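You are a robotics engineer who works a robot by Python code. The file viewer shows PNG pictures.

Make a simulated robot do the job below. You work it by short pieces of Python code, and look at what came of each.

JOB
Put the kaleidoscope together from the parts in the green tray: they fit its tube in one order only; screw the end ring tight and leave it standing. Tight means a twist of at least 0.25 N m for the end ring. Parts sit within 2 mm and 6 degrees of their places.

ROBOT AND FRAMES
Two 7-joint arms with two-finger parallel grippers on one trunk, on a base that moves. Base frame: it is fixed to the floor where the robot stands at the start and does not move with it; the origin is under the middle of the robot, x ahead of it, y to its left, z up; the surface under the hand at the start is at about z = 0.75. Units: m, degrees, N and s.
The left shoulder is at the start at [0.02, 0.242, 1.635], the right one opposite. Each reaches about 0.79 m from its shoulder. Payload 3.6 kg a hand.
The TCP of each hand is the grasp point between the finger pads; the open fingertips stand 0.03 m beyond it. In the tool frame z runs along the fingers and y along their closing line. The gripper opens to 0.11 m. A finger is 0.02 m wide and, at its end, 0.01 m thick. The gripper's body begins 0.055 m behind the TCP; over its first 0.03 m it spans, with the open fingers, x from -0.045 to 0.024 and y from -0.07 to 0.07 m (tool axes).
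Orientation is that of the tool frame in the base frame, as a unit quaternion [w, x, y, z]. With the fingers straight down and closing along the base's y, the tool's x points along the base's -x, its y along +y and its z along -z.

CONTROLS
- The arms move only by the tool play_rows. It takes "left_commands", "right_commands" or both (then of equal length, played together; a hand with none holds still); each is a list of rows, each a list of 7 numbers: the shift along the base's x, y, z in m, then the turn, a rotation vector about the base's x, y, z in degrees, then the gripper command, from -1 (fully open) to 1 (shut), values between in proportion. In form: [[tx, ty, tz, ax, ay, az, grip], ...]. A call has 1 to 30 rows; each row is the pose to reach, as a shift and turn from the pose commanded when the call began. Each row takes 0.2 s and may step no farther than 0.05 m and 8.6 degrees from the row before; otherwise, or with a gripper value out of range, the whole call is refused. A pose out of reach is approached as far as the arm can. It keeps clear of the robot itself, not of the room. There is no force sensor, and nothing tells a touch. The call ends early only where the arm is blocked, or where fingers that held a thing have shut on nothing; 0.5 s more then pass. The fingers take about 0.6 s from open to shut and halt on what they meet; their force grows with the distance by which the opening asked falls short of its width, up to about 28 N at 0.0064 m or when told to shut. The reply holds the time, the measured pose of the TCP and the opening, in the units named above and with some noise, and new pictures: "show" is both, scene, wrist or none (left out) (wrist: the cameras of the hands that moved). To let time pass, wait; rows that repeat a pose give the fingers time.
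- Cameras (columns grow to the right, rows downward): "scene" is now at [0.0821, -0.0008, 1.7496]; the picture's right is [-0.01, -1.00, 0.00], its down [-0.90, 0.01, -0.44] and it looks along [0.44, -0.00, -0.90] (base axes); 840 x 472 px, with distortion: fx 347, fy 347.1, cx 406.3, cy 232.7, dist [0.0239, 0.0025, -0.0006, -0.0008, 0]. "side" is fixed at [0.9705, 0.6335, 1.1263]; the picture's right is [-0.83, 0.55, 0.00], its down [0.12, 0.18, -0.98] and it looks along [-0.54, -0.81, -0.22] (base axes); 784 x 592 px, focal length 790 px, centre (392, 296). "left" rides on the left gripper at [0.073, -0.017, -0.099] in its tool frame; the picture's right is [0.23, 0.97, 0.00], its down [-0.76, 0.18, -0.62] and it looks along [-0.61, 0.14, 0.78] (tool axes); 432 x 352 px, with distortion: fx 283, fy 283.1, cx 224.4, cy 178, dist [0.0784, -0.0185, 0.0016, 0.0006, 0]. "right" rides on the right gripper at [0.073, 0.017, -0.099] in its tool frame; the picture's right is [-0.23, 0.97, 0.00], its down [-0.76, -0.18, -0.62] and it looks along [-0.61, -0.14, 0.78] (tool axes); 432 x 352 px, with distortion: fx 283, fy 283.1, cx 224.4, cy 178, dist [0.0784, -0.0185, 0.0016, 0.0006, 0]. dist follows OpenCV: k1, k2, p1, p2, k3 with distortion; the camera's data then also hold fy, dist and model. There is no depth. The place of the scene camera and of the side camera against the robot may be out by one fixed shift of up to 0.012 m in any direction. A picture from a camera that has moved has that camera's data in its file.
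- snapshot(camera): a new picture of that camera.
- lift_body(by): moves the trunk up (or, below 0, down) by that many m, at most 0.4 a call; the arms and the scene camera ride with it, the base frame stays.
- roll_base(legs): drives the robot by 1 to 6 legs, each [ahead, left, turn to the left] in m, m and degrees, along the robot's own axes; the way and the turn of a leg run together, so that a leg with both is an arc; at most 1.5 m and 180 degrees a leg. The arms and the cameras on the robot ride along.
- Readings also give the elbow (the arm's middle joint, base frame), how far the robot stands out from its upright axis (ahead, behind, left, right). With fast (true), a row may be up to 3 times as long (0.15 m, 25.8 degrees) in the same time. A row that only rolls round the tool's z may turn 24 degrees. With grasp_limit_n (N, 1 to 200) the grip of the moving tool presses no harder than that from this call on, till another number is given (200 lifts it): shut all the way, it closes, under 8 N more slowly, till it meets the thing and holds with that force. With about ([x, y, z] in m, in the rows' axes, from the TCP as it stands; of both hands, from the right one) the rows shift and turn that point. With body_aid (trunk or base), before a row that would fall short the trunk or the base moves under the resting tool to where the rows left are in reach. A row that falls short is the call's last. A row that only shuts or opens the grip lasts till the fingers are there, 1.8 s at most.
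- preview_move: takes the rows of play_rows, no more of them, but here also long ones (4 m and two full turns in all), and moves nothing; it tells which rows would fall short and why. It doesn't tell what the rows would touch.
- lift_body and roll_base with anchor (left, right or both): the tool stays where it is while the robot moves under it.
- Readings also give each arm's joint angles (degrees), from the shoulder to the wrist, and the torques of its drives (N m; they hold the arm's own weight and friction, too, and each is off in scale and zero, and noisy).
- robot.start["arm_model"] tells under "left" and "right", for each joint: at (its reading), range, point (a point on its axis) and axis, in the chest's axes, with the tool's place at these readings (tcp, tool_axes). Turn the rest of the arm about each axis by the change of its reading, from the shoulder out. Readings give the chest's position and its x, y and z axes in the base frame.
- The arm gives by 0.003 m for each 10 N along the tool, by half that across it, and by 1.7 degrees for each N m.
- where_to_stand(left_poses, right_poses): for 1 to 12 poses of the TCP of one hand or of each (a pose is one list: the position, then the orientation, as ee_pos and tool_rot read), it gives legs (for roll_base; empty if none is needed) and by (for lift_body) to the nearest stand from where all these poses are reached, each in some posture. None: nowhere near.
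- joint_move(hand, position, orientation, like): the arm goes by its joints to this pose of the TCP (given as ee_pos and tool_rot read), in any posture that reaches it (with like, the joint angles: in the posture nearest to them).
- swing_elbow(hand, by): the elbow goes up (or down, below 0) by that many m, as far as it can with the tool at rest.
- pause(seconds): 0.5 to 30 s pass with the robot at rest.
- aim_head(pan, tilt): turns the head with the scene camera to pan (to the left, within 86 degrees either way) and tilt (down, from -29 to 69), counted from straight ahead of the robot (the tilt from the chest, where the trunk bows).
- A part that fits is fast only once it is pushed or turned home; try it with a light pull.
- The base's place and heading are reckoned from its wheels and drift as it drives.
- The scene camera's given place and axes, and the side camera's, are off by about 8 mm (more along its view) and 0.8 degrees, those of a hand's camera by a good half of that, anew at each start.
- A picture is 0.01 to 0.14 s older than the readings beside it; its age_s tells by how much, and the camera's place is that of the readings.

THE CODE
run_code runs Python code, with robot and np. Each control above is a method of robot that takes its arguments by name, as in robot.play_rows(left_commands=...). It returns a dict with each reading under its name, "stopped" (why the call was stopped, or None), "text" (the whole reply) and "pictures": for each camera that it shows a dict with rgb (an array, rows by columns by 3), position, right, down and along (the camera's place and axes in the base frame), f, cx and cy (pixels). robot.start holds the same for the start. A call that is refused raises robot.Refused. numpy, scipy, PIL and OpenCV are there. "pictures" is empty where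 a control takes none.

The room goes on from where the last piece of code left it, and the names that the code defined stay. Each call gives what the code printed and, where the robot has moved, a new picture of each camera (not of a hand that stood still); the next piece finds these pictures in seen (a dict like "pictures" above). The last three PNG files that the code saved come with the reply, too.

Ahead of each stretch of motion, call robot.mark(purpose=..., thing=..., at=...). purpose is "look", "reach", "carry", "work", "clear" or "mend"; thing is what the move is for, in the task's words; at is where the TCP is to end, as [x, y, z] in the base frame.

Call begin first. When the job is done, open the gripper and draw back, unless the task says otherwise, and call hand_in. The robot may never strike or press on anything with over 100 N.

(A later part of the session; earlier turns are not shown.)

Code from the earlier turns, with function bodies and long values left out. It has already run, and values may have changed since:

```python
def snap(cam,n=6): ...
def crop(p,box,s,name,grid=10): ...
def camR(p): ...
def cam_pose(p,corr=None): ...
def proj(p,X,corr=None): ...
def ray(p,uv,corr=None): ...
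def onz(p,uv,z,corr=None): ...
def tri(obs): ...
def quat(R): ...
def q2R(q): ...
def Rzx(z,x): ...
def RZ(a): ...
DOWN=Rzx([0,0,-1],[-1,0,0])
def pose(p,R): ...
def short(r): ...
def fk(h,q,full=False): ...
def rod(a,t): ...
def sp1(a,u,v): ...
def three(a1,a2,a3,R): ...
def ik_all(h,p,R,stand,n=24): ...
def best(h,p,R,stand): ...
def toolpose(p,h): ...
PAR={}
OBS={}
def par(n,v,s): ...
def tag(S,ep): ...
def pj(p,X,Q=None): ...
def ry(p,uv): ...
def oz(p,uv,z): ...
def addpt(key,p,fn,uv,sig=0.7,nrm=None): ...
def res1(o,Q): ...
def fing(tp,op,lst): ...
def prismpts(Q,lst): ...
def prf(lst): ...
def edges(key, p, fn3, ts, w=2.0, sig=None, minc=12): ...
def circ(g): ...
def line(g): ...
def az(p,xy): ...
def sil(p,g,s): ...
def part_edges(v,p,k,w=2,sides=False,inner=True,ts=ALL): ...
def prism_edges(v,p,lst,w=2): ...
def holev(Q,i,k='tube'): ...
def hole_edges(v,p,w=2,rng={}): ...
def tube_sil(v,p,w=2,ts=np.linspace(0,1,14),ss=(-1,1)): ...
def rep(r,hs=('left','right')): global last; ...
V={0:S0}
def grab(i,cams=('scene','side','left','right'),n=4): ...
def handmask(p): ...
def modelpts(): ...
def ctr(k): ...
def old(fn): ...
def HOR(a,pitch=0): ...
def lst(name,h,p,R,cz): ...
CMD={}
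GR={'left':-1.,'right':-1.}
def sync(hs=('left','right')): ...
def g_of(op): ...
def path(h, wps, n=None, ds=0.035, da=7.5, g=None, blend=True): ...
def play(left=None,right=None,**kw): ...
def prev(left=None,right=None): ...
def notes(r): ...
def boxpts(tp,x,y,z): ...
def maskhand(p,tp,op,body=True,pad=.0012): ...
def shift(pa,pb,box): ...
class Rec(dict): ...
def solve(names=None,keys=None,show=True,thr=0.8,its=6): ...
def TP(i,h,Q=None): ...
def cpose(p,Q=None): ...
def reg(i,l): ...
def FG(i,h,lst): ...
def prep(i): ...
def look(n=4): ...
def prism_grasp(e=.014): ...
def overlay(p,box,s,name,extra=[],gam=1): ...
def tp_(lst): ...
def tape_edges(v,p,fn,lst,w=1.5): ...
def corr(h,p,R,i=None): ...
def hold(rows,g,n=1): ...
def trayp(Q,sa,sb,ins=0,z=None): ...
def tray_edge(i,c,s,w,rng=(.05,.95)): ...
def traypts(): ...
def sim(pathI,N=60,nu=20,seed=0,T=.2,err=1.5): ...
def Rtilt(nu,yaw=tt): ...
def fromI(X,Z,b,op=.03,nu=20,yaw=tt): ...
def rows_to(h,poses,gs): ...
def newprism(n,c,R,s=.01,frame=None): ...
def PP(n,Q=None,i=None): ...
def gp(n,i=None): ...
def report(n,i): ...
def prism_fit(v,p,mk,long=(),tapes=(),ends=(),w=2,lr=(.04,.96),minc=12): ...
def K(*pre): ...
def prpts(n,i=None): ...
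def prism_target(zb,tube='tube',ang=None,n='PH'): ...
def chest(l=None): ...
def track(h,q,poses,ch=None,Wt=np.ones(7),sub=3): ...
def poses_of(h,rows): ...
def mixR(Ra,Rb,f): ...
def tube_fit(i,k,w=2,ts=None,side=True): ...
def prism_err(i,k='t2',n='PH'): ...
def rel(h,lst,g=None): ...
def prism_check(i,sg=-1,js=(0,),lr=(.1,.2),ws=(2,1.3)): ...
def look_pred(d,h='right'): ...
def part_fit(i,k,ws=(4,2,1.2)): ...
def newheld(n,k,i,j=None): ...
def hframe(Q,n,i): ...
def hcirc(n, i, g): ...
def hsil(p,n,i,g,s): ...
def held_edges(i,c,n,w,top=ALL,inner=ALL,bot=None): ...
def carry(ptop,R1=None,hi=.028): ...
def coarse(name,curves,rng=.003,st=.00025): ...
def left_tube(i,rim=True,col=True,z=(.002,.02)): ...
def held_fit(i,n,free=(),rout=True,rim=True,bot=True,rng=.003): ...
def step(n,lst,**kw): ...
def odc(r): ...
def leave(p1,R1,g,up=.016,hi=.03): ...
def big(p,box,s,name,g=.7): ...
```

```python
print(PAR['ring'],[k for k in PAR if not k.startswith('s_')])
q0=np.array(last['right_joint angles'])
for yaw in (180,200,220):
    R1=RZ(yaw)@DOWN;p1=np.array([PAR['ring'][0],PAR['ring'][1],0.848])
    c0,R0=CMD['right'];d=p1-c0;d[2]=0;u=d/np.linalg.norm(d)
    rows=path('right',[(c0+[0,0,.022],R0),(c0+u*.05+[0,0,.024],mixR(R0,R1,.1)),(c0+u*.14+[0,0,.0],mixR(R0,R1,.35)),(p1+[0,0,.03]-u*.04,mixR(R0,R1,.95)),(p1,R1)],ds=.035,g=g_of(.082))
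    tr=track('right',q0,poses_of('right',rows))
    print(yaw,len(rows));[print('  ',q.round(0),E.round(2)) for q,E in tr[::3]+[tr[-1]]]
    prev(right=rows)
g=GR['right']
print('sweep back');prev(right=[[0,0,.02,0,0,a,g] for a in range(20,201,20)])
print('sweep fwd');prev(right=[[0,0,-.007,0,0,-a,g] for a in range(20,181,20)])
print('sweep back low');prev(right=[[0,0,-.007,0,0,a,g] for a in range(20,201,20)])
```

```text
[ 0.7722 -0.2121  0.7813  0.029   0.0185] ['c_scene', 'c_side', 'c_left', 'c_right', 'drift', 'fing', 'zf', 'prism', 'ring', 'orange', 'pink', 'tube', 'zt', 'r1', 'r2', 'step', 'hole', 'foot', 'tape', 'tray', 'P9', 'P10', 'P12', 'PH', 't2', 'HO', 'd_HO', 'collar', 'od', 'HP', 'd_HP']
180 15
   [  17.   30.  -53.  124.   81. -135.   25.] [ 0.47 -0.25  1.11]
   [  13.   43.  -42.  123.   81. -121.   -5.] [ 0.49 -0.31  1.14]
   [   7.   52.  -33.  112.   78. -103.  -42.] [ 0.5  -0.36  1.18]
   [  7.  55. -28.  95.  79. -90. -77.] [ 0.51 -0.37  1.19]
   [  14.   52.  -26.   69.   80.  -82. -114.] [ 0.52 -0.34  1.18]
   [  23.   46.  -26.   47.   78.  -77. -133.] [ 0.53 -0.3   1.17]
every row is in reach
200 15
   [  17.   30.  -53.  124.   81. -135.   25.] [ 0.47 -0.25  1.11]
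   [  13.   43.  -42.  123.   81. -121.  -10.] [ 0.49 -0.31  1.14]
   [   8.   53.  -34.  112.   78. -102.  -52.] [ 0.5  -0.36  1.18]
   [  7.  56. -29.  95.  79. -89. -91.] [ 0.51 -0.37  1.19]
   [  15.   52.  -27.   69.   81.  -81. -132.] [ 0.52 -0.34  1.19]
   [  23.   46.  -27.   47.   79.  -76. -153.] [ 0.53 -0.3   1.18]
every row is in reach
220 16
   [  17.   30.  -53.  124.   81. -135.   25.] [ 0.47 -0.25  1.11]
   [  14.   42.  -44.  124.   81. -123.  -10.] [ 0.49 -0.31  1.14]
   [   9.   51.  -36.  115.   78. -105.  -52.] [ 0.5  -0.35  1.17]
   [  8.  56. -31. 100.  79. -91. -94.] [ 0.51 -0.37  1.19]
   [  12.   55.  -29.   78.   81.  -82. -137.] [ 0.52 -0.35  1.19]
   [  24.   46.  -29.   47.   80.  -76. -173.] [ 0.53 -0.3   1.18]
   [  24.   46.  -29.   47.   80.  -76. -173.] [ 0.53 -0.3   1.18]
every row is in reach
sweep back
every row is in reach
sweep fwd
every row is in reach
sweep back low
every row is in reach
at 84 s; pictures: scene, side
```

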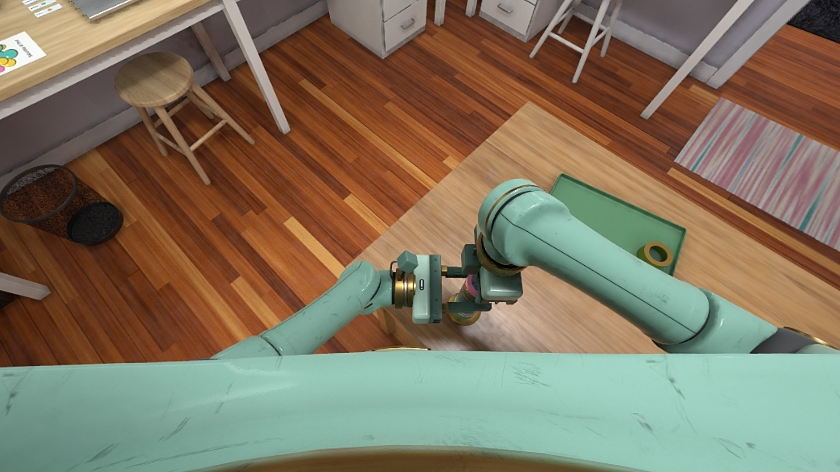

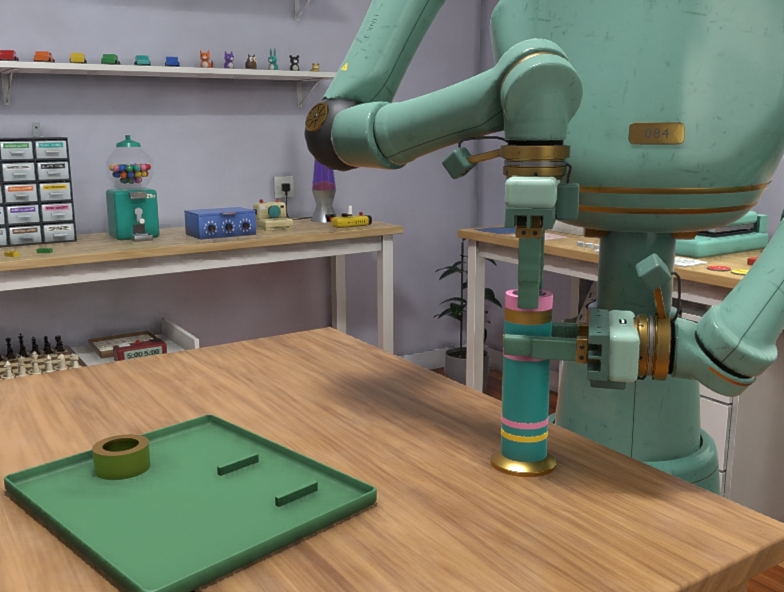

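```python
print(PAR['tray'])
for k,o in OBS.items():
    if 'tray' in k: print(k,o[1](PAR).round(4))
ex=[circ(lambda Q:Q['ring'][:4])(PAR,np.arange(0,360,15.))]
overlay(V[37]['side'],(0,400,260,592),5,'a.png',ex,.8)
overlay(V[37]['scene'],(540,160,720,300),7,'b.png',ex,.8)
```

```text
5 0.7646]
 [0.6552 0.0238 0.7646]
 [0.6628 0.0251 0.7646]
 [0.6704 0.0264 0.7646]
 [0.6781 0.0277 0.7646]
 [0.6857 0.029  0.7646]
 [0.6933 0.0303 0.7646]
 [0.7009 0.0317 0.7646]
 [0.7085 0.033  0.7646]
 [0.7161 0.0343 0.7646]
 [0.7237 0.0356 0.7646]
 [0.7313 0.0369 0.7646]
 [0.7389 0.0382 0.7646]
 [0.7465 0.0395 0.7646]
 [0.7541 0.0408 0.7646]
 [0.7617 0.0422 0.7646]
 [0.7693 0.0435 0.7646]
 [0.7769 0.0448 0.7646]
 [0.7845 0.0461 0.7646]
 [0.7921 0.0474 0.7646]
 [0.7997 0.0487 0.7646]
 [0.8074 0.05   0.7646]
 [0.815  0.0513 0.7646]
 [0.8226 0.0527 0.7646]]
0lefttrayfar [[ 0.8526 -0.0484  0.7646]
 [ 0.8521 -0.0453  0.7646]
 [ 0.8516 -0.0423  0.7646]
 [ 0.851  -0.0392  0.7646]
 [ 0.8505 -0.0362  0.7646]
 [ 0.85   -0.0331  0.7646]
 [ 0.8495 -0.0301  0.7646]
 [ 0.8489 -0.027   0.7646]
 [ 0.8484 -0.024   0.7646]
 [ 0.8479 -0.0209  0.7646]
 [ 0.8474 -0.0179  0.7646]
 [ 0.8468 -0.0148  0.7646]
 [ 0.8463 -0.0118  0.7646]
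 [ 0.8458 -0.0087  0.7646]
 [ 0.8453 -0.0057  0.7646]
 [ 0.8447 -0.0026  0.7646]
 [ 0.8442  0.0004  0.7646]
 [ 0.8437  0.0035  0.7646]
 [ 0.8431  0.0065  0.7646]
 [ 0.8426  0.0096  0.7646]
 [ 0.8421  0.0126  0.7646]
 [ 0.8416  0.0157  0.7646]
 [ 0.841   0.0187  0.7646]
 [ 0.8405  0.0218  0.7646]
 [ 0.84    0.0248  0.7646]
 [ 0.8395  0.0278  0.7646]
 [ 0.8389  0.0309  0.7646]
 [ 0.8384  0.0339  0.7646]
 [ 0.8379  0.037   0.7646]
 [ 0.8374  0.04    0.7646]]
4righttrayfar [[ 0.847  -0.0158  0.7646]
 [ 0.8466 -0.0133  0.7646]
 [ 0.8461 -0.0108  0.7646]
 [ 0.8457 -0.0082  0.7646]
 [ 0.8453 -0.0057  0.7646]
 [ 0.8448 -0.0031  0.7646]
 [ 0.8444 -0.0006  0.7646]
 [ 0.8439  0.0019  0.7646]
 [ 0.8435  0.0045  0.7646]
 [ 0.8431  0.007   0.7646]
 [ 0.8426  0.0096  0.7646]
 [ 0.8422  0.0121  0.7646]
 [ 0.8417  0.0146  0.7646]
 [ 0.8413  0.0172  0.7646]
 [ 0.8409  0.0197  0.7646]
 [ 0.8404  0.0223  0.7646]
 [ 0.84    0.0248  0.7646]
 [ 0.8396  0.0273  0.7646]
 [ 0.8391  0.0299  0.7646]
 [ 0.8387  0.0324  0.7646]
 [ 0.8382  0.035   0.7646]
 [ 0.8378  0.0375  0.7646]]
6righttrayfar [[ 0.8496 -0.0311  0.7646]
 [ 0.8492 -0.0285  0.7646]
 [ 0.8488 -0.026   0.7646]
 [ 0.8483 -0.0235  0.7646]
 [ 0.8479 -0.0209  0.7646]
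 [ 0.8474 -0.0184  0.7646]
 [ 0.847  -0.0158  0.7646]
 [ 0.8466 -0.0133  0.7646]
 [ 0.8461 -0.0108  0.7646]
 [ 0.8457 -0.0082  0.7646]
 [ 0.8453 -0.0057  0.7646]
 [ 0.8448 -0.0031  0.7646]
 [ 0.8444 -0.0006  0.7646]
 [ 0.8439  0.0019  0.7646]
 [ 0.8435  0.0045  0.7646]
 [ 0.8431  0.007   0.7646]
 [ 0.8426  0.0096  0.7646]
 [ 0.8422  0.0121  0.7646]
 [ 0.8417  0.0146  0.7646]
 [ 0.8413  0.0172  0.7646]
 [ 0.8409  0.0197  0.7646]
 [ 0.8404  0.0223  0.7646]
 [ 0.84    0.0248  0.7646]
 [ 0.8396  0.0273  0.7646]
 [ 0.8391  0.0299  0.7646]
 [ 0.8387  0.0324  0.7646]
 [ 0.8382  0.035   0.7646]
 [ 0.8378  0.0375  0.7646]
 [ 0.8374  0.04    0.7646]]
7righttrayfar [[ 0.848  -0.0218  0.7646]
 [ 0.8477 -0.0197  0.7646]
 [ 0.8473 -0.0176  0.7646]
 [ 0.8469 -0.0154  0.7646]
 [ 0.8466 -0.0133  0.7646]
 [ 0.8462 -0.0112  0.7646]
 [ 0.8458 -0.009   0.7646]
 [ 0.8455 -0.0069  0.7646]
 [ 0.8451 -0.0048  0.7646]
 [ 0.8447 -0.0026  0.7646]
 [ 0.8444 -0.0005  0.7646]
 [ 0.844   0.0016  0.7646]
 [ 0.8436  0.0038  0.7646]
 [ 0.8433  0.0059  0.7646]
 [ 0.8429  0.008   0.7646]
 [ 0.8425  0.0102  0.7646]
 [ 0.8421  0.0123  0.7646]
 [ 0.8418  0.0144  0.7646]
 [ 0.8414  0.0166  0.7646]
 [ 0.841   0.0187  0.7646]
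 [ 0.8407  0.0208  0.7646]
 [ 0.8403  0.023   0.7646]
 [ 0.8399  0.0251  0.7646]
 [ 0.8396  0.0272  0.7646]
 [ 0.8392  0.0294  0.7646]
 [ 0.8388  0.0315  0.7646]
 [ 0.8385  0.0336  0.7646]
 [ 0.8381  0.0358  0.7646]
 [ 0.8377  0.0379  0.7646]
 [ 0.8374  0.04    0.7646]]
8righttrayfar [[ 0.8526 -0.0484  0.7646]
 [ 0.8521 -0.0453  0.7646]
 [ 0.8516 -0.0423  0.7646]
 [ 0.851  -0.0392  0.7646]
 [ 0.8505 -0.0362  0.7646]
 [ 0.85   -0.0331  0.7646]
 [ 0.8495 -0.0301  0.7646]
 [ 0.8489 -0.027   0.7646]
 [ 0.8484 -0.024   0.7646]
 [ 0.8479 -0.0209  0.7646]
 [ 0.8474 -0.0179  0.7646]
 [ 0.8468 -0.0148  0.7646]
 [ 0.8463 -0.0118  0.7646]
 [ 0.8458 -0.0087  0.7646]
 [ 0.8453 -0.0057  0.7646]
 [ 0.8447 -0.0026  0.7646]
 [ 0.8442  0.0004  0.7646]
 [ 0.8437  0.0035  0.7646]
 [ 0.8431  0.0065  0.7646]
 [ 0.8426  0.0096  0.7646]
 [ 0.8421  0.0126  0.7646]
 [ 0.8416  0.0157  0.7646]
 [ 0.841   0.0187  0.7646]
 [ 0.8405  0.0218  0.7646]
 [ 0.84    0.0248  0.7646]
 [ 0.8395  0.0278  0.7646]
 [ 0.8389  0.0309  0.7646]
 [ 0.8384  0.0339  0.7646]
 [ 0.8379  0.037   0.7646]
 [ 0.8374  0.04    0.7646]]
5lefttrayfar [[ 0.8831 -0.2251  0.7646]
 [ 0.8818 -0.2175  0.7646]
 [ 0.8805 -0.2099  0.7646]
 [ 0.8792 -0.2023  0.7646]
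 [ 0.8779 -0.1947  0.7646]
 [ 0.8766 -0.187   0.7646]
 [ 0.8752 -0.1794  0.7646]
 [ 0.8739 -0.1718  0.7646]
 [ 0.8726 -0.1642  0.7646]
 [ 0.8634 -0.1108  0.7646]
 [ 0.8621 -0.1032  0.7646]
 [ 0.8608 -0.0956  0.7646]
 [ 0.8595 -0.088   0.7646]
 [ 0.8581 -0.0804  0.7646]
 [ 0.8568 -0.0727  0.7646]
 [ 0.8555 -0.0651  0.7646]
 [ 0.8542 -0.0575  0.7646]
 [ 0.8529 -0.0499  0.7646]
 [ 0.8516 -0.0423  0.7646]
 [ 0.8503 -0.0346  0.7646]
 [ 0.8489 -0.027   0.7646]
 [ 0.8476 -0.0194  0.7646]
 [ 0.8463 -0.0118  0.7646]
 [ 0.845  -0.0042  0.7646]]
4lefttrayright [[ 0.6528 -0.2801  0.7646]
 [ 0.6558 -0.2796  0.7646]
 [ 0.6588 -0.279   0.7646]
 [ 0.6617 -0.2785  0.7646]
 [ 0.6647 -0.278   0.7646]
 [ 0.6676 -0.2775  0.7646]
 [ 0.6706 -0.277   0.7646]
 [ 0.6736 -0.2765  0.7646]
 [ 0.6765 -0.276   0.7646]
 [ 0.6795 -0.2755  0.7646]
 [ 0.6824 -0.275   0.7646]
 [ 0.6854 -0.2745  0.7646]
 [ 0.6883 -0.2739  0.7646]
 [ 0.6913 -0.2734  0.7646]
 [ 0.6943 -0.2729  0.7646]
 [ 0.6972 -0.2724  0.7646]
 [ 0.7002 -0.2719  0.7646]
 [ 0.7031 -0.2714  0.7646]
 [ 0.7061 -0.2709  0.7646]
 [ 0.709  -0.2704  0.7646]
 [ 0.712  -0.2699  0.7646]
 [ 0.715  -0.2693  0.7646]
 [ 0.7179 -0.2688  0.7646]
 [ 0.7209 -0.2683  0.7646]
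 [ 0.7238 -0.2678  0.7646]
 [ 0.7268 -0.2673  0.7646]
 [ 0.7298 -0.2668  0.7646]
 [ 0.7327 -0.2663  0.7646]
 [ 0.7357 -0.2658  0.7646]
 [ 0.7386 -0.2653  0.7646]]
5scenetrayright [[ 0.6896 -0.2737  0.7646]
 [ 0.6959 -0.2726  0.7646]
 [ 0.7023 -0.2715  0.7646]
 [ 0.7086 -0.2704  0.7646]
 [ 0.715  -0.2693  0.7646]
 [ 0.7213 -0.2683  0.7646]
 [ 0.7276 -0.2672  0.7646]
 [ 0.734  -0.2661  0.7646]
 [ 0.7403 -0.265   0.7646]
 [ 0.7467 -0.2639  0.7646]
 [ 0.753  -0.2628  0.7646]
 [ 0.7593 -0.2617  0.7646]
 [ 0.7657 -0.2606  0.7646]
 [ 0.772  -0.2595  0.7646]
 [ 0.7783 -0.2584  0.7646]
 [ 0.7847 -0.2573  0.7646]
 [ 0.791  -0.2562  0.7646]
 [ 0.7974 -0.2551  0.7646]
 [ 0.8037 -0.254   0.7646]
 [ 0.81   -0.2529  0.7646]
 [ 0.8164 -0.2518  0.7646]
 [ 0.8227 -0.2507  0.7646]
 [ 0.8291 -0.2497  0.7646]
 [ 0.8354 -0.2486  0.7646]
 [ 0.8417 -0.2475  0.7646]
 [ 0.8481 -0.2464  0.7646]
 [ 0.8544 -0.2453  0.7646]
 [ 0.8607 -0.2442  0.7646]
 [ 0.8671 -0.2431  0.7646]
 [ 0.8734 -0.242   0.7646]]
5scenetrayfar [[ 0.8831 -0.2251  0.7646]
 [ 0.8827 -0.2226  0.7646]
 [ 0.8823 -0.2201  0.7646]
 [ 0.8818 -0.2175  0.7646]
 [ 0.8814 -0.215   0.7646]
 [ 0.8809 -0.2124  0.7646]
 [ 0.8805 -0.2099  0.7646]
 [ 0.8801 -0.2074  0.7646]
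 [ 0.8796 -0.2048  0.7646]
 [ 0.8792 -0.2023  0.7646]
 [ 0.8787 -0.1997  0.7646]
 [ 0.8783 -0.1972  0.7646]
 [ 0.8779 -0.1947  0.7646]
 [ 0.8774 -0.1921  0.7646]
 [ 0.877  -0.1896  0.7646]
 [ 0.8766 -0.187   0.7646]
 [ 0.8761 -0.1845  0.7646]
 [ 0.8757 -0.182   0.7646]
 [ 0.8752 -0.1794  0.7646]
 [ 0.8748 -0.1769  0.7646]
 [ 0.8744 -0.1743  0.7646]
 [ 0.8739 -0.1718  0.7646]
 [ 0.8735 -0.1693  0.7646]
 [ 0.8731 -0.1667  0.7646]
 [ 0.8726 -0.1642  0.7646]
 [ 0.8722 -0.1616  0.7646]
 [ 0.8717 -0.1591  0.7646]
 [ 0.8713 -0.1566  0.7646]
 [ 0.8709 -0.154   0.7646]
 [ 0.8704 -0.1515  0.7646]]
10righttrayfar [[0.841  0.019  0.7646]
 [0.8408 0.0202 0.7646]
 [0.8406 0.0214 0.7646]
 [0.8404 0.0227 0.7646]
 [0.8401 0.0239 0.7646]
 [0.8399 0.0251 0.7646]
 [0.8397 0.0263 0.7646]
 [0.8395 0.0275 0.7646]
 [0.8393 0.0288 0.7646]
 [0.8391 0.03   0.7646]
 [0.8389 0.0312 0.7646]]
12righttrayfar [[0.8401 0.0241 0.7646]
 [0.8399 0.0251 0.7646]
 [0.8398 0.0261 0.7646]
 [0.8396 0.0271 0.7646]
 [0.8392 0.0292 0.7646]]
at 84 s; pictures: a.png, b.png
```

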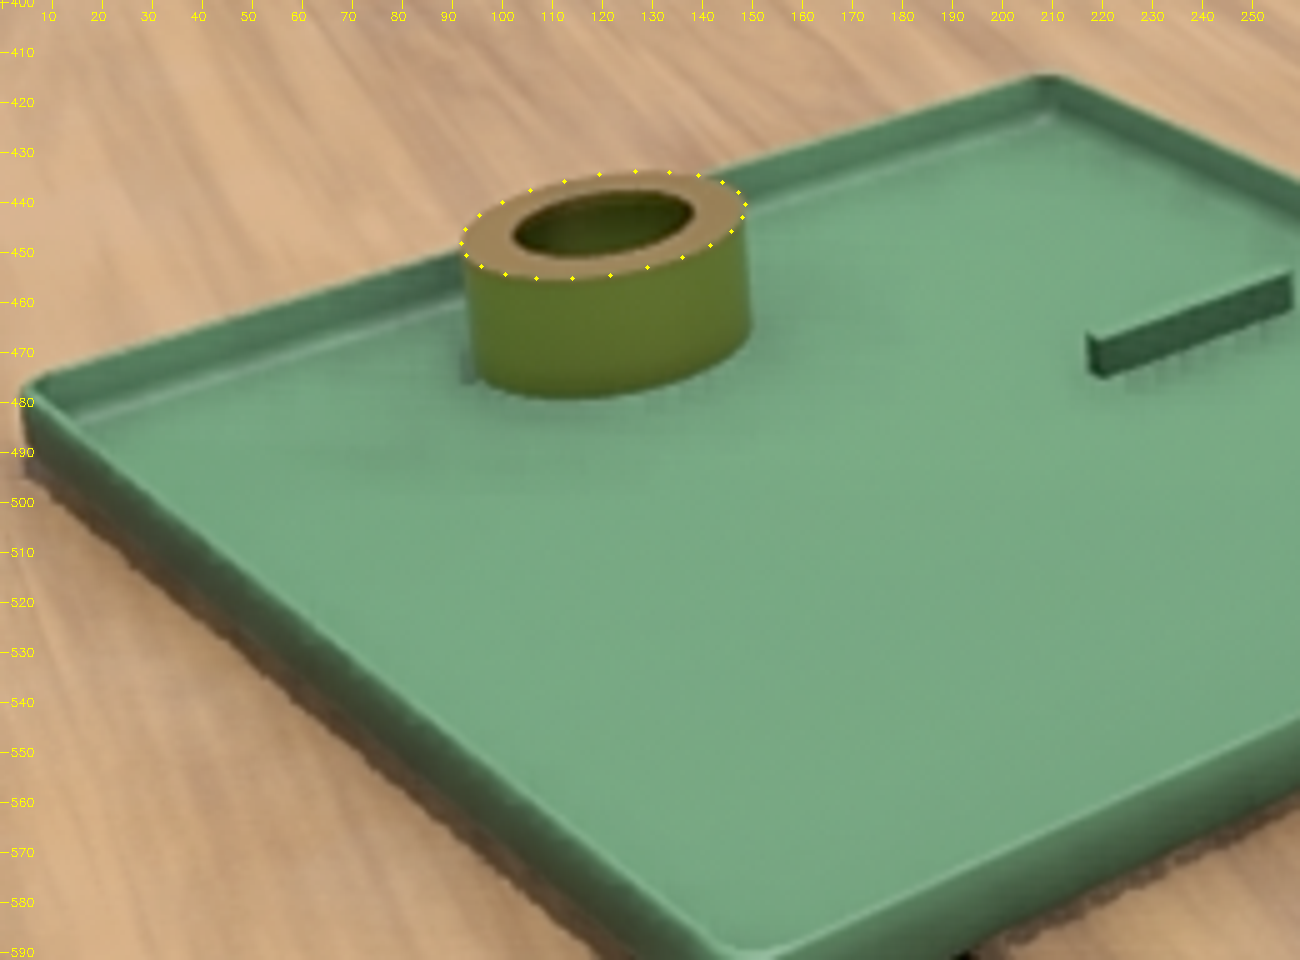

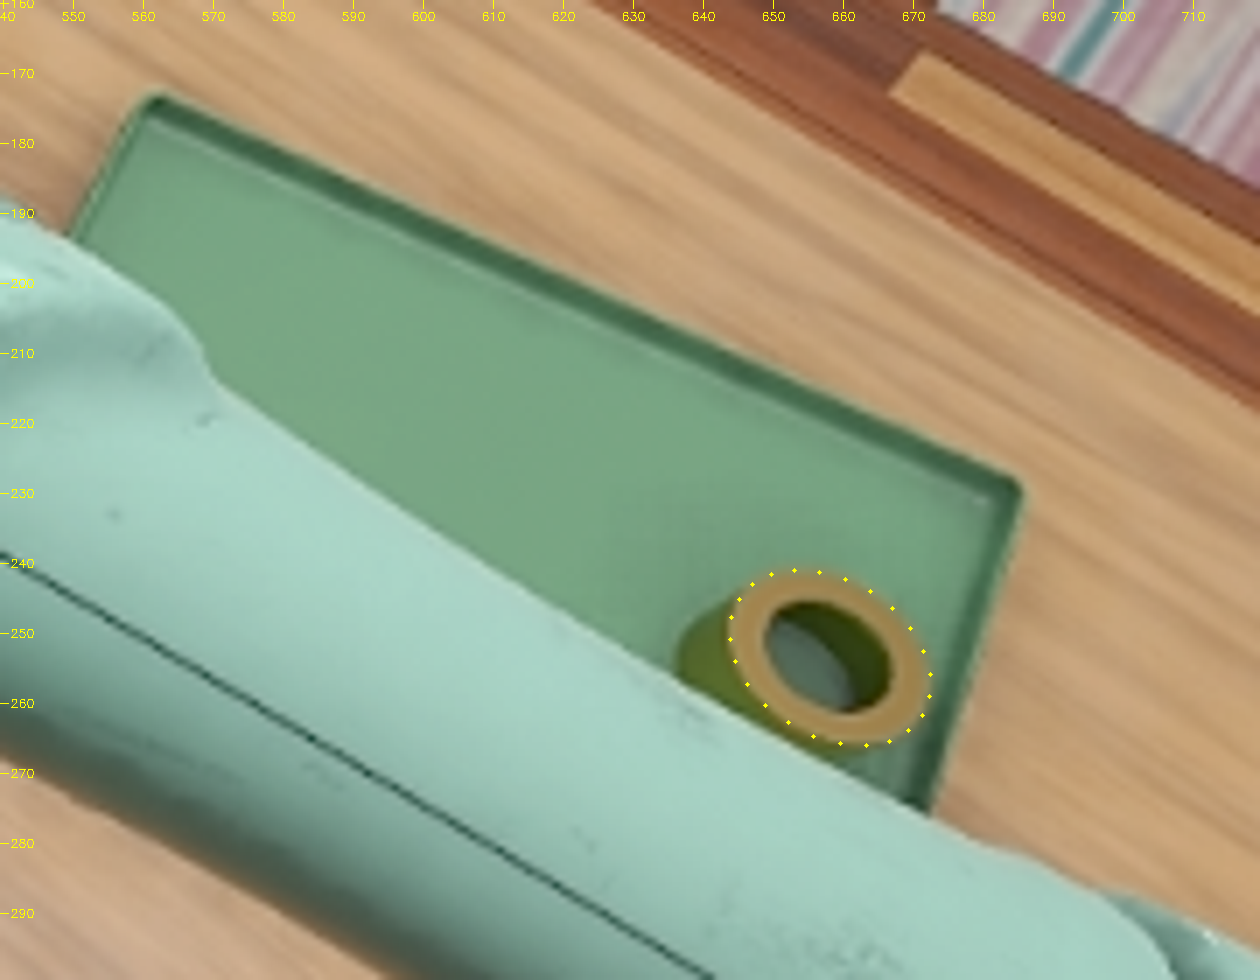

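```python
RR=RZ(140)@DOWN;p1=np.array([PAR['ring'][0],PAR['ring'][1],0.845])
c0,R0=CMD['right']
robot.mark(purpose='clear',thing='bead cell (pink)',at=[float(v) for v in c0+[0,0,.02]])
g1=g_of(.066)
play(right=[[0,0,0,0,0,0,g1]]+rel('right',[(0,0,7),(0,0,19)],g_of(.075)))
i=look()
big(V[i]['left'],(150,0,370,170),5,'a.png');big(V[i]['right'],(150,20,310,190),6,'b.png')
```

```text
t 85.1 stopped None chest [0.1321, -0.0454, 1.3773] base [0.1252, -0.0479, 42.2]
right [0.4073, 0.03, 0.9793] [-0.001, 0.907, -0.422, 0.0] op 0.0749 
   q [17.0, 29.1, -52.7, 124.4, 82.8, -137.0, 26.7] tq [7.11, 0.96, 2.76, 4.86, 0.05, -0.07, 0.05] el [0.4654, -0.2503, 1.1032]
NOTE ["right joints allow a turn about the tool's z of: [170.0, -200.0]"]
   err mm [ 1.  -0.3 -0.5] deg [ 0.1  -0.05  0.1 ]
view 38
at 85 s; pictures: scene, right, side, a.png, b.png
```

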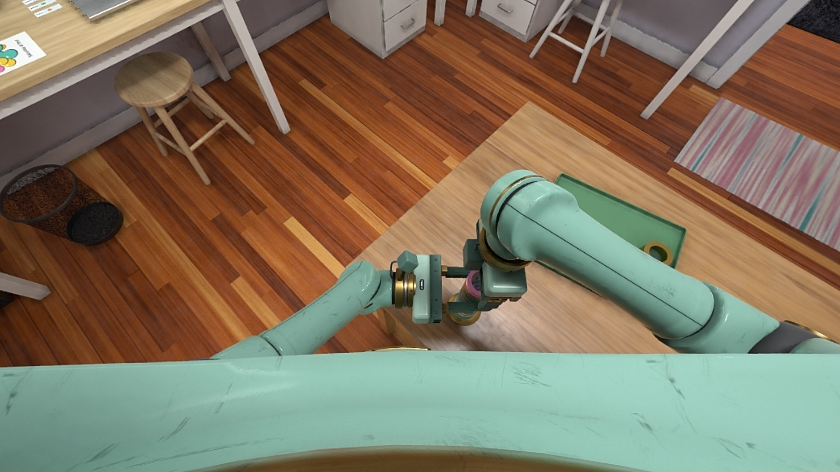

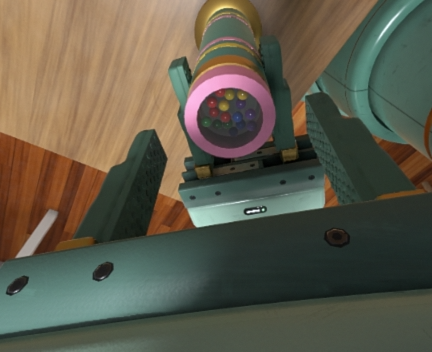

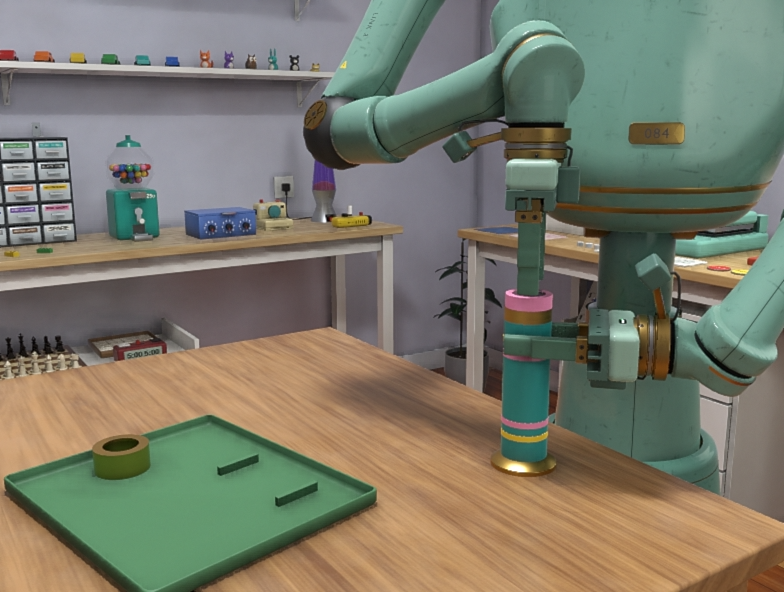

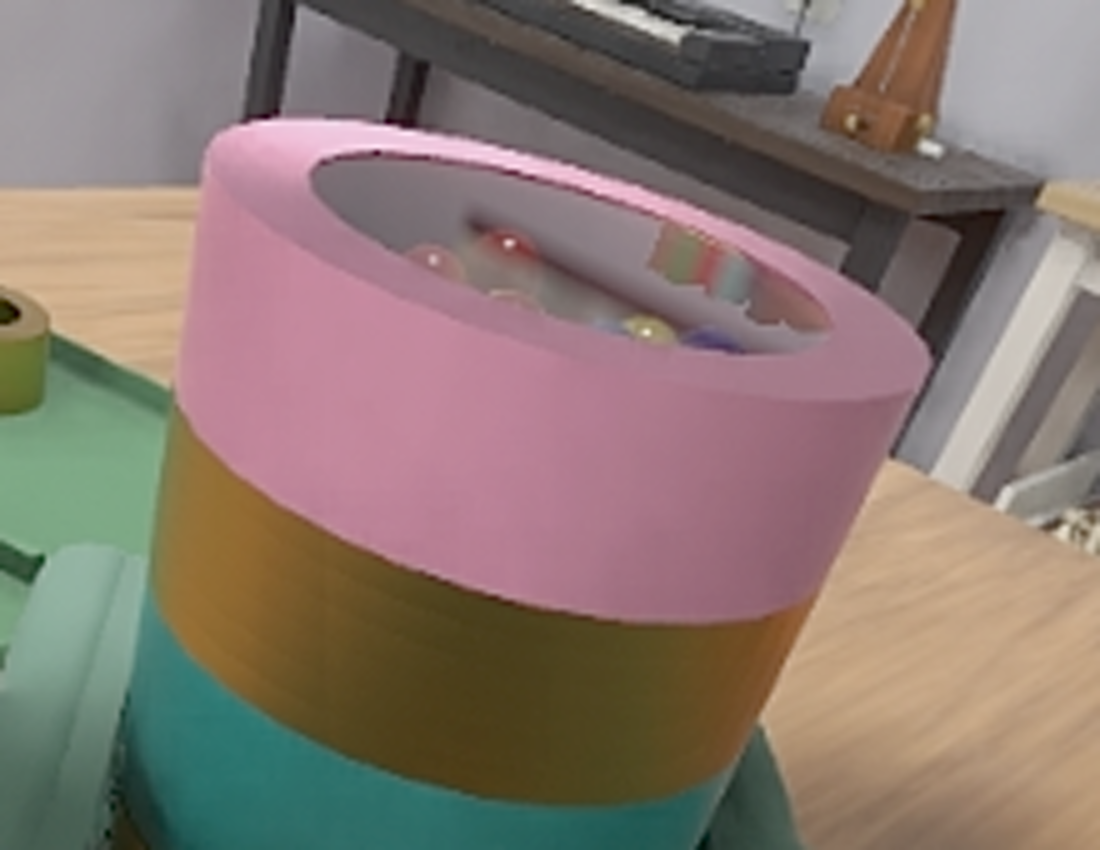

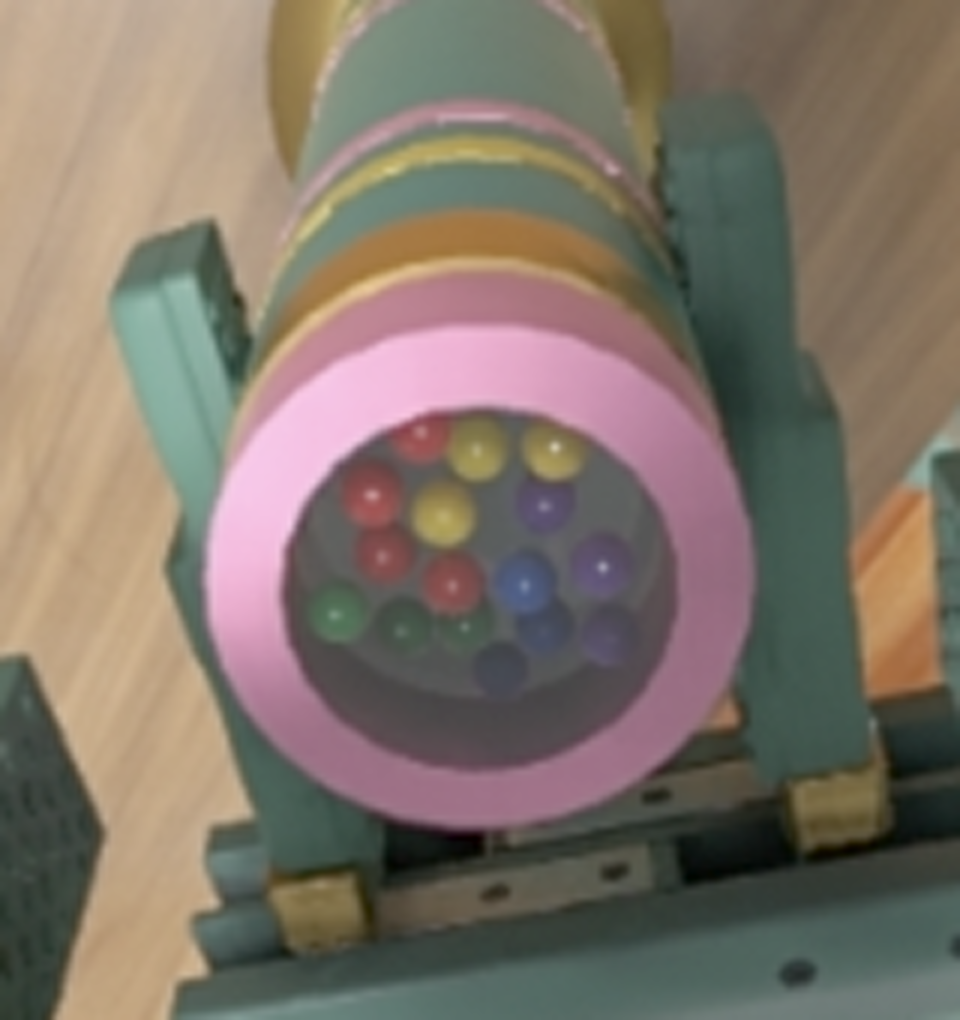

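```python
robot.mark(purpose='reach',thing='end ring',at=[float(p1[0]),float(p1[1]),0.7925])
c0,R0=CMD['right'];d=p1-c0;d[2]=0;u=d/np.linalg.norm(d)
rows=path('right',[(c0+u*.04+[0,0,.004],mixR(R0,RR,.1)),(c0+u*.11+[0,0,-.004],mixR(R0,RR,.3)),(p1+[0,0,.02]-u*.04,mixR(R0,RR,.95)),(p1,RR)],ds=.035,g=g_of(.080))
play(right=rows)
i=look();part_fit(i,'ring');print(TP(i,'right')[0])
overlay(V[i]['right'],(140,0,320,180),6,'a.png',[],.8)
```

```text
t 88.6 stopped None chest [0.132, -0.0456, 1.3773] base [0.1251, -0.0479, 42.2]
right [0.7719, -0.215, 0.8438] [-0.001, 0.939, -0.344, -0.004] op 0.0811 
   q [22.7, 44.2, -22.2, 45.1, 76.4, -77.8, -94.9] tq [9.01, 11.58, 3.08, 3.08, -0.1, 0.07, 0.04] el [0.5296, -0.2922, 1.1699]
NOTE ["right joints allow a turn about the tool's z of: [270.0, -80.0]"]
   err mm [-0.3 -2.9 -1.2] deg [ 0.26  0.39 -0.24]
view 39
zf [0.7542] +- [0.3]
ring [ 0.7721 -0.2122  0.7812  0.029   0.0185] +- [0.3 0.3 0.3 0.1 0.1]
step [0.0038] +- [0.2]
s_39_right [ 0.0001  0.0007  0.0006  0.0003  0.0001 -0.    ] +- [0.4 0.5 0.6 2.  2.  2. ]
{'10righttrayfar': 1.07}
[ 0.772  -0.2143  0.8444]
at 89 s; pictures: scene, right, left, side, a.png
```

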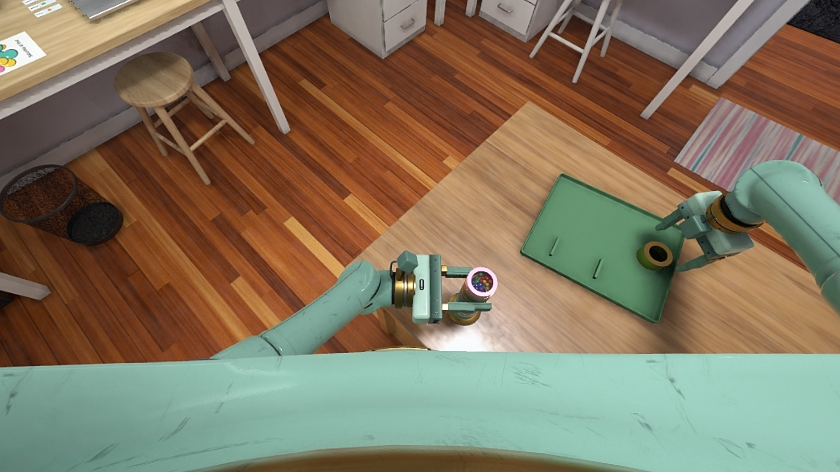

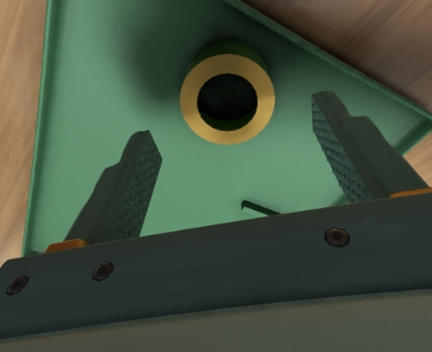

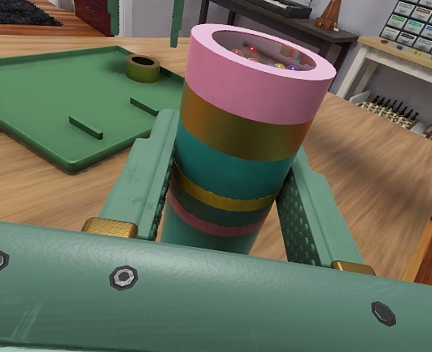

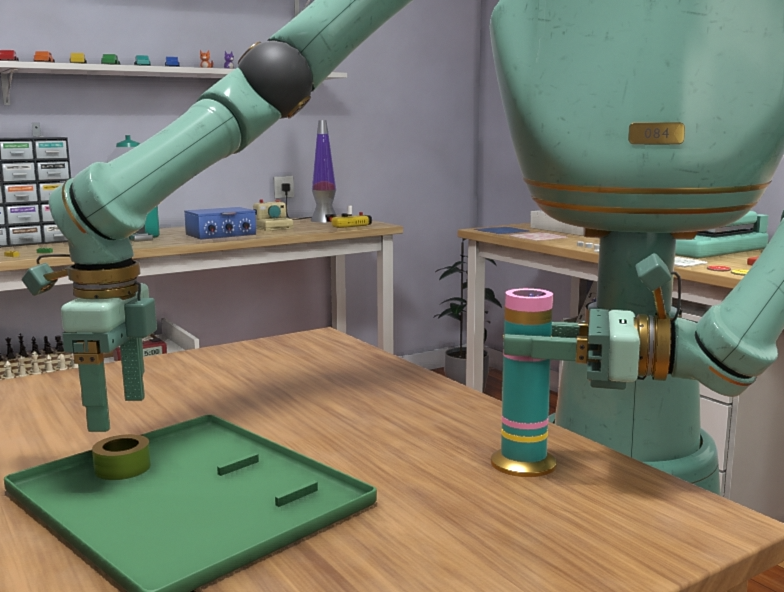

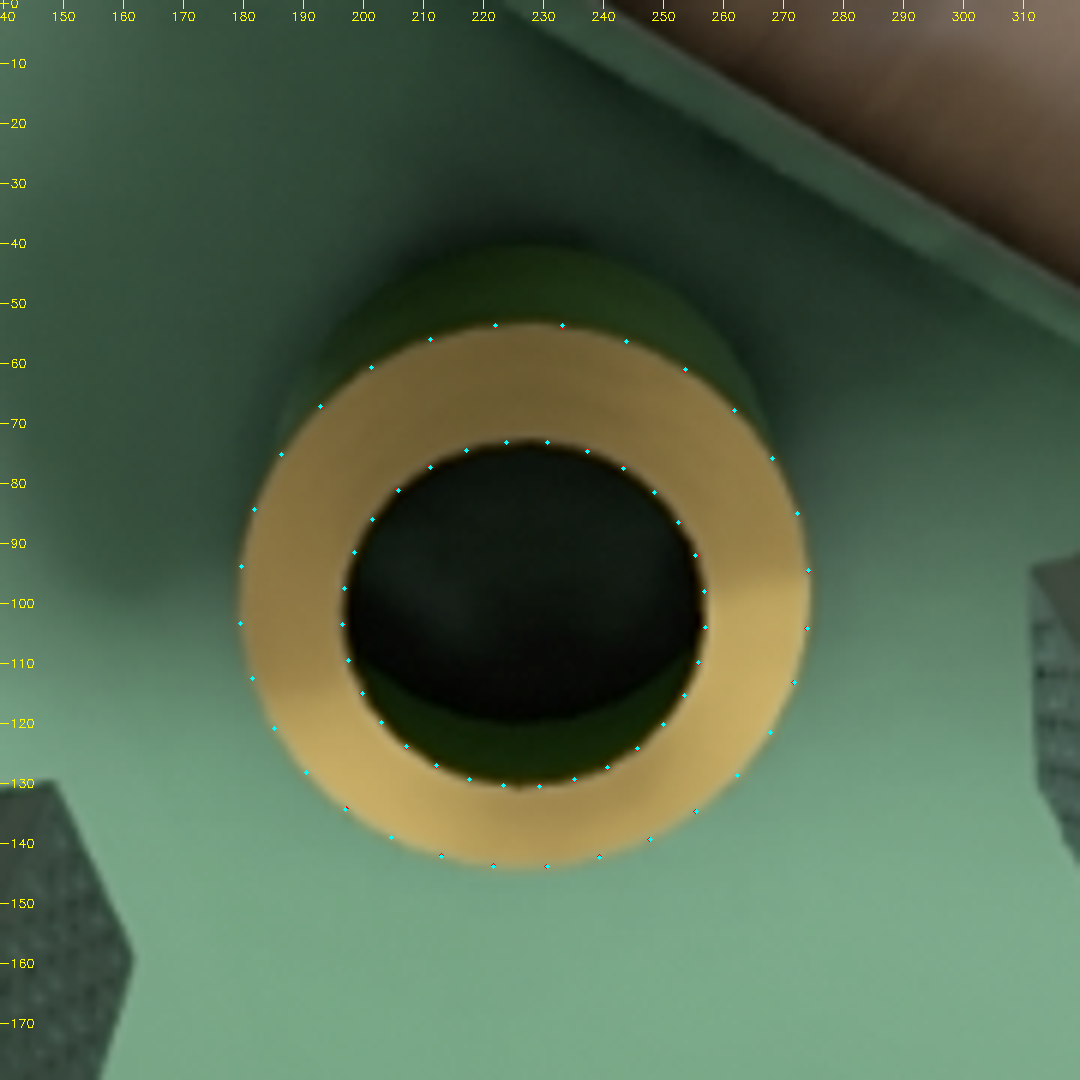

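```python
r=robot.lift_body(by=-0.040,anchor='left');rep(r);notes(r);sync(['right'])
i=look();part_fit(i,'ring');print(TP(i,'right'))
par('rin',[.0255],[.003])
for j in (39,i):
    p=V[j]['right']
    for w in (2.5,1.3):
        print(edges('%drightrin'%j,p,circ(lambda Q:(Q['ring'][0],Q['ring'][1],Q['zf'][0],Q['rin'][0])),az(p,PAR['ring'])+180+np.arange(-35,36,5),w,minc=4))
        solve(['rin'],[k for k in OBS if k.endswith('rightrin')])
overlay(V[i]['right'],(140,30,320,210),6,'a.png',[],.6)
left_tube(i);print(TP(i,'left')[0],V[i]['T']['left'][0]);print(shift(V[39]['side'],V[i]['side'],(495,285,560,325)),shift(V[39]['side'],V[i]['side'],(485,410,560,480)))
```

```text
t 89.8 stopped None chest [0.136, -0.0411, 1.3359] base [0.1252, -0.0478, 42.2]
left [0.4019, 0.0355, 0.8933] [0.298, 0.643, -0.298, 0.64] op 0.0472 
   q [7.6, 4.0, -46.3, 68.1, 130.6, -60.6, 79.1] tq [5.77, -5.38, -0.45, 6.42, 0.69, -0.43, 0.18] el [0.0225, 0.1842, 1.0233]
right [0.7723, -0.212, 0.8049] [0.0, 0.939, -0.344, -0.002] op 0.0811 
   q [21.1, 43.6, -17.9, 47.8, 74.1, -79.6, -93.8] tq [8.95, 10.75, 3.56, 2.98, -0.12, 0.07, -0.03] el [0.5291, -0.2965, 1.1223]
view 40
zf [0.7542] +- [0.3]
ring [ 0.7721 -0.2122  0.7813  0.0289  0.0186] +- [0.3 0.3 0.3 0.1 0.1]
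step [0.0038] +- [0.2]
s_40_right [ 0.0003 -0.0001 -0.0005  0.     -0.      0.    ] +- [0.4 0.4 0.5 1.9 2.  2. ]
{'10righttrayfar': 1.07}
(array([ 0.7726, -0.2121,  0.8044]), array([[ 0.7633, -0.646 , -0.0037],
       [-0.646 , -0.7633,  0.0014],
       [-0.0037,  0.0014, -1.    ]]))
15
rin [0.0253] +- [0.1]
{}
15
rin [0.0253] +- [0.1]
{}
15
rin [0.0252] +- [0.1]
{}
15
rin [0.0252] +- [0.1]
{}
[0.4025 0.0354 0.8925] [0.4019 0.0355 0.8933]
(array([ 0.14, -0.14]), 0.991) (array([ 0.48, -0.06]), 0.986)
at 90 s; pictures: scene, right, left, side, a.png
```

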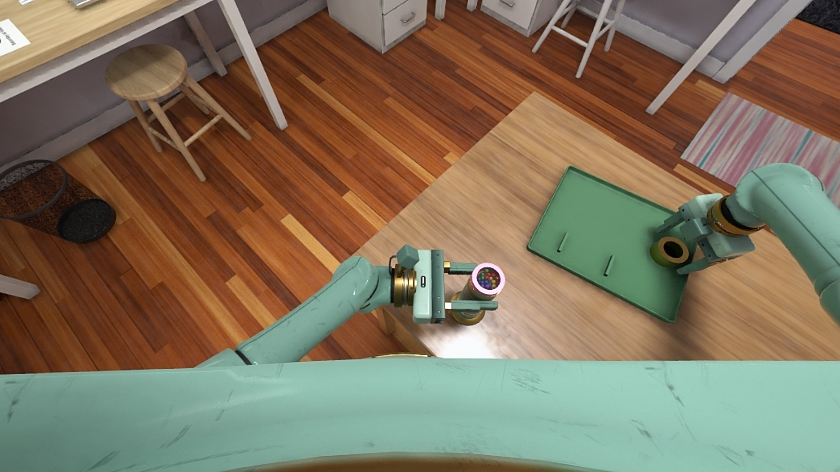

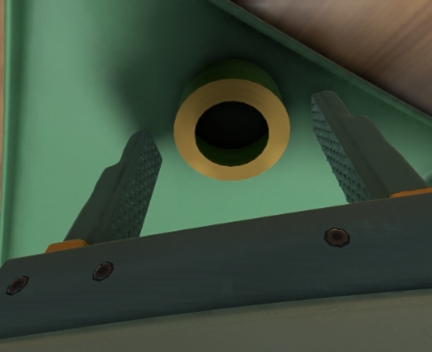

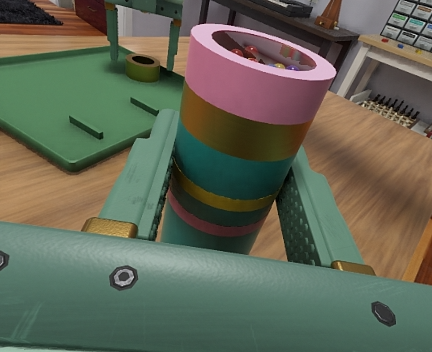

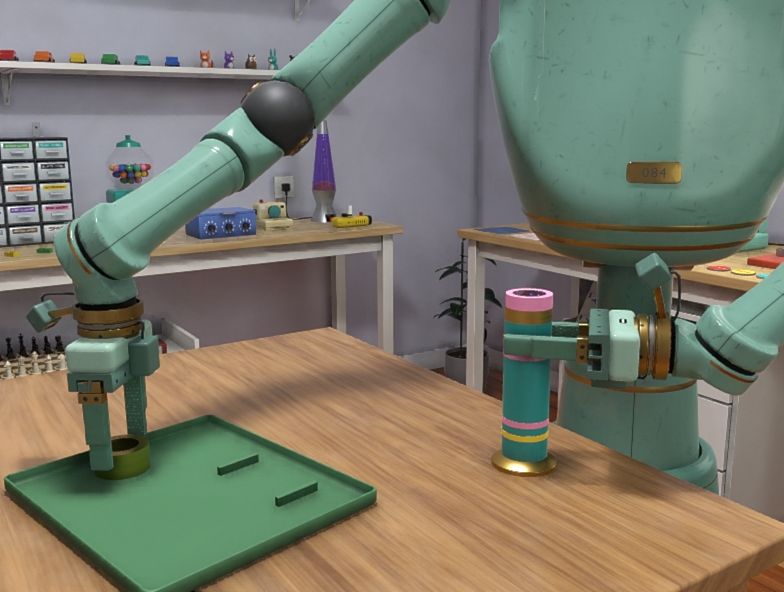

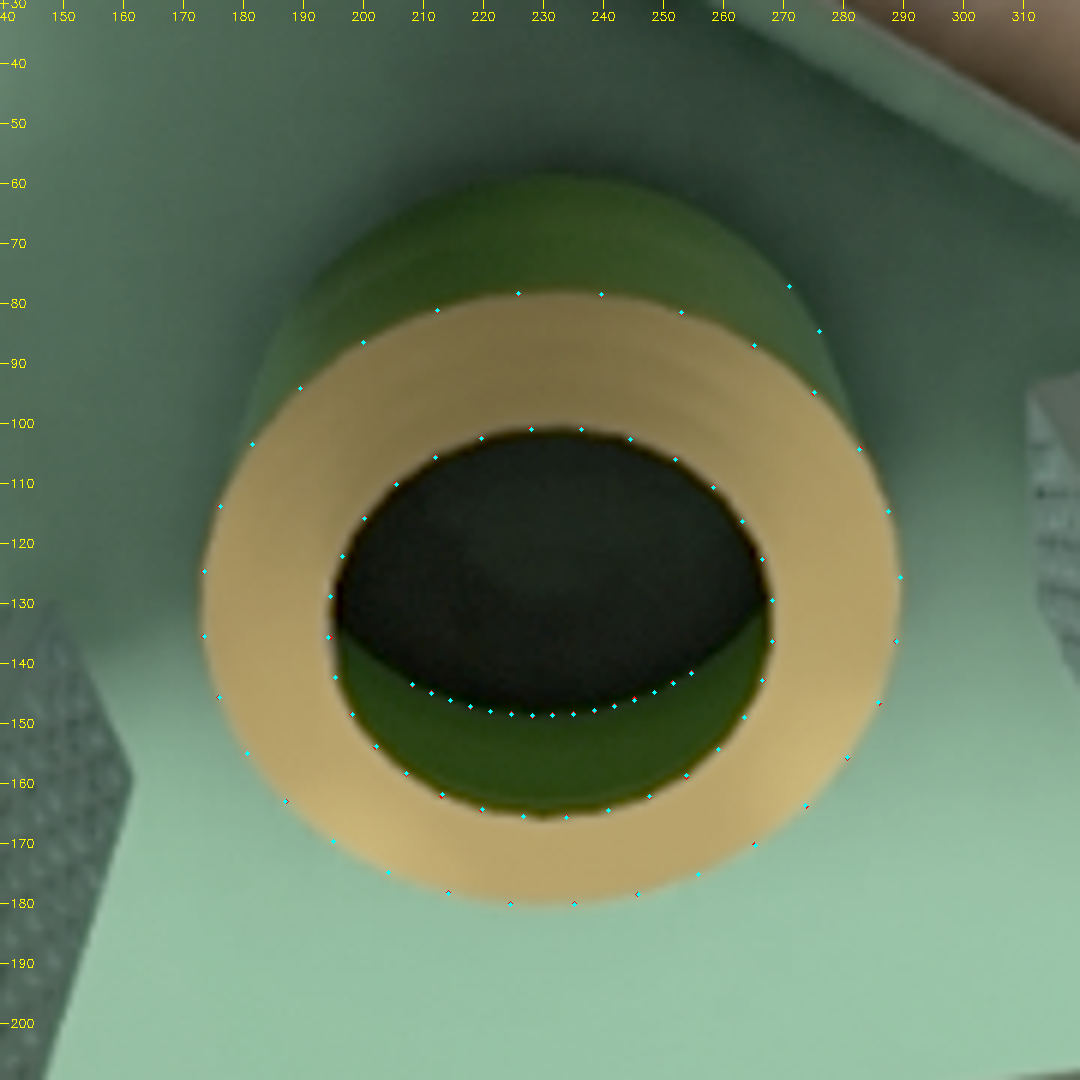

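```python
tg=np.array([PAR['ring'][0],PAR['ring'][1],0.7925])
p,R=corr('right',tg,None)
play(right=path('right',[(p,None)],n=2,g=g_of(.065)))
i=look();part_fit(i,'ring');t,T=TP(i,'right');print(t,'ring top in tool',(T.T@(PAR['ring'][:3]-t)*1e3).round(2),np.degrees(T[:2,2]))
print(PAR['HO'],PAR['HP'],PAR['fing'])
overlay(V[i]['right'],(140,30,320,210),6,'a.png',[],.6)
```

```text
t 90.7 stopped None chest [0.1359, -0.0411, 1.336] base [0.1252, -0.0479, 42.2]
right [0.7723, -0.2121, 0.7935] [0.0, 0.94, -0.34, -0.002] op 0.065 
   q [23.1, 41.9, -18.6, 42.9, 72.8, -77.0, -97.6] tq [9.72, 10.79, 2.9, 2.97, -0.11, 0.06, 0.0] el [0.528, -0.2804, 1.1211]
NOTE ["right joints allow a turn about the tool's z of: [280.0, -70.0]"]
   err mm [0.6 0.  0.5] deg [ 0.   -0.    0.47]
view 41
zf [0.7542] +- [0.3]
ring [ 0.772  -0.2122  0.7814  0.0289  0.0186] +- [0.3 0.3 0.3 0.1 0.1]
step [0.0038] +- [0.2]
s_41_right [ 0.0004  0.     -0.0009  0.0003  0.      0.    ] +- [0.3 0.4 0.4 1.8 2.  2. ]
{'10righttrayfar': 1.07}
[ 0.7727 -0.2121  0.7926] ring top in tool [-0.4   0.48 11.29] [-0.2173  0.0958]
[-0.0001 -0.0001  0.0262  0.0004 -0.0046] [ 0.0013 -0.      0.0201  0.0021 -0.0046] [0.0008 0.0097 0.0296]
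at 91 s; pictures: scene, right, side, a.png
```

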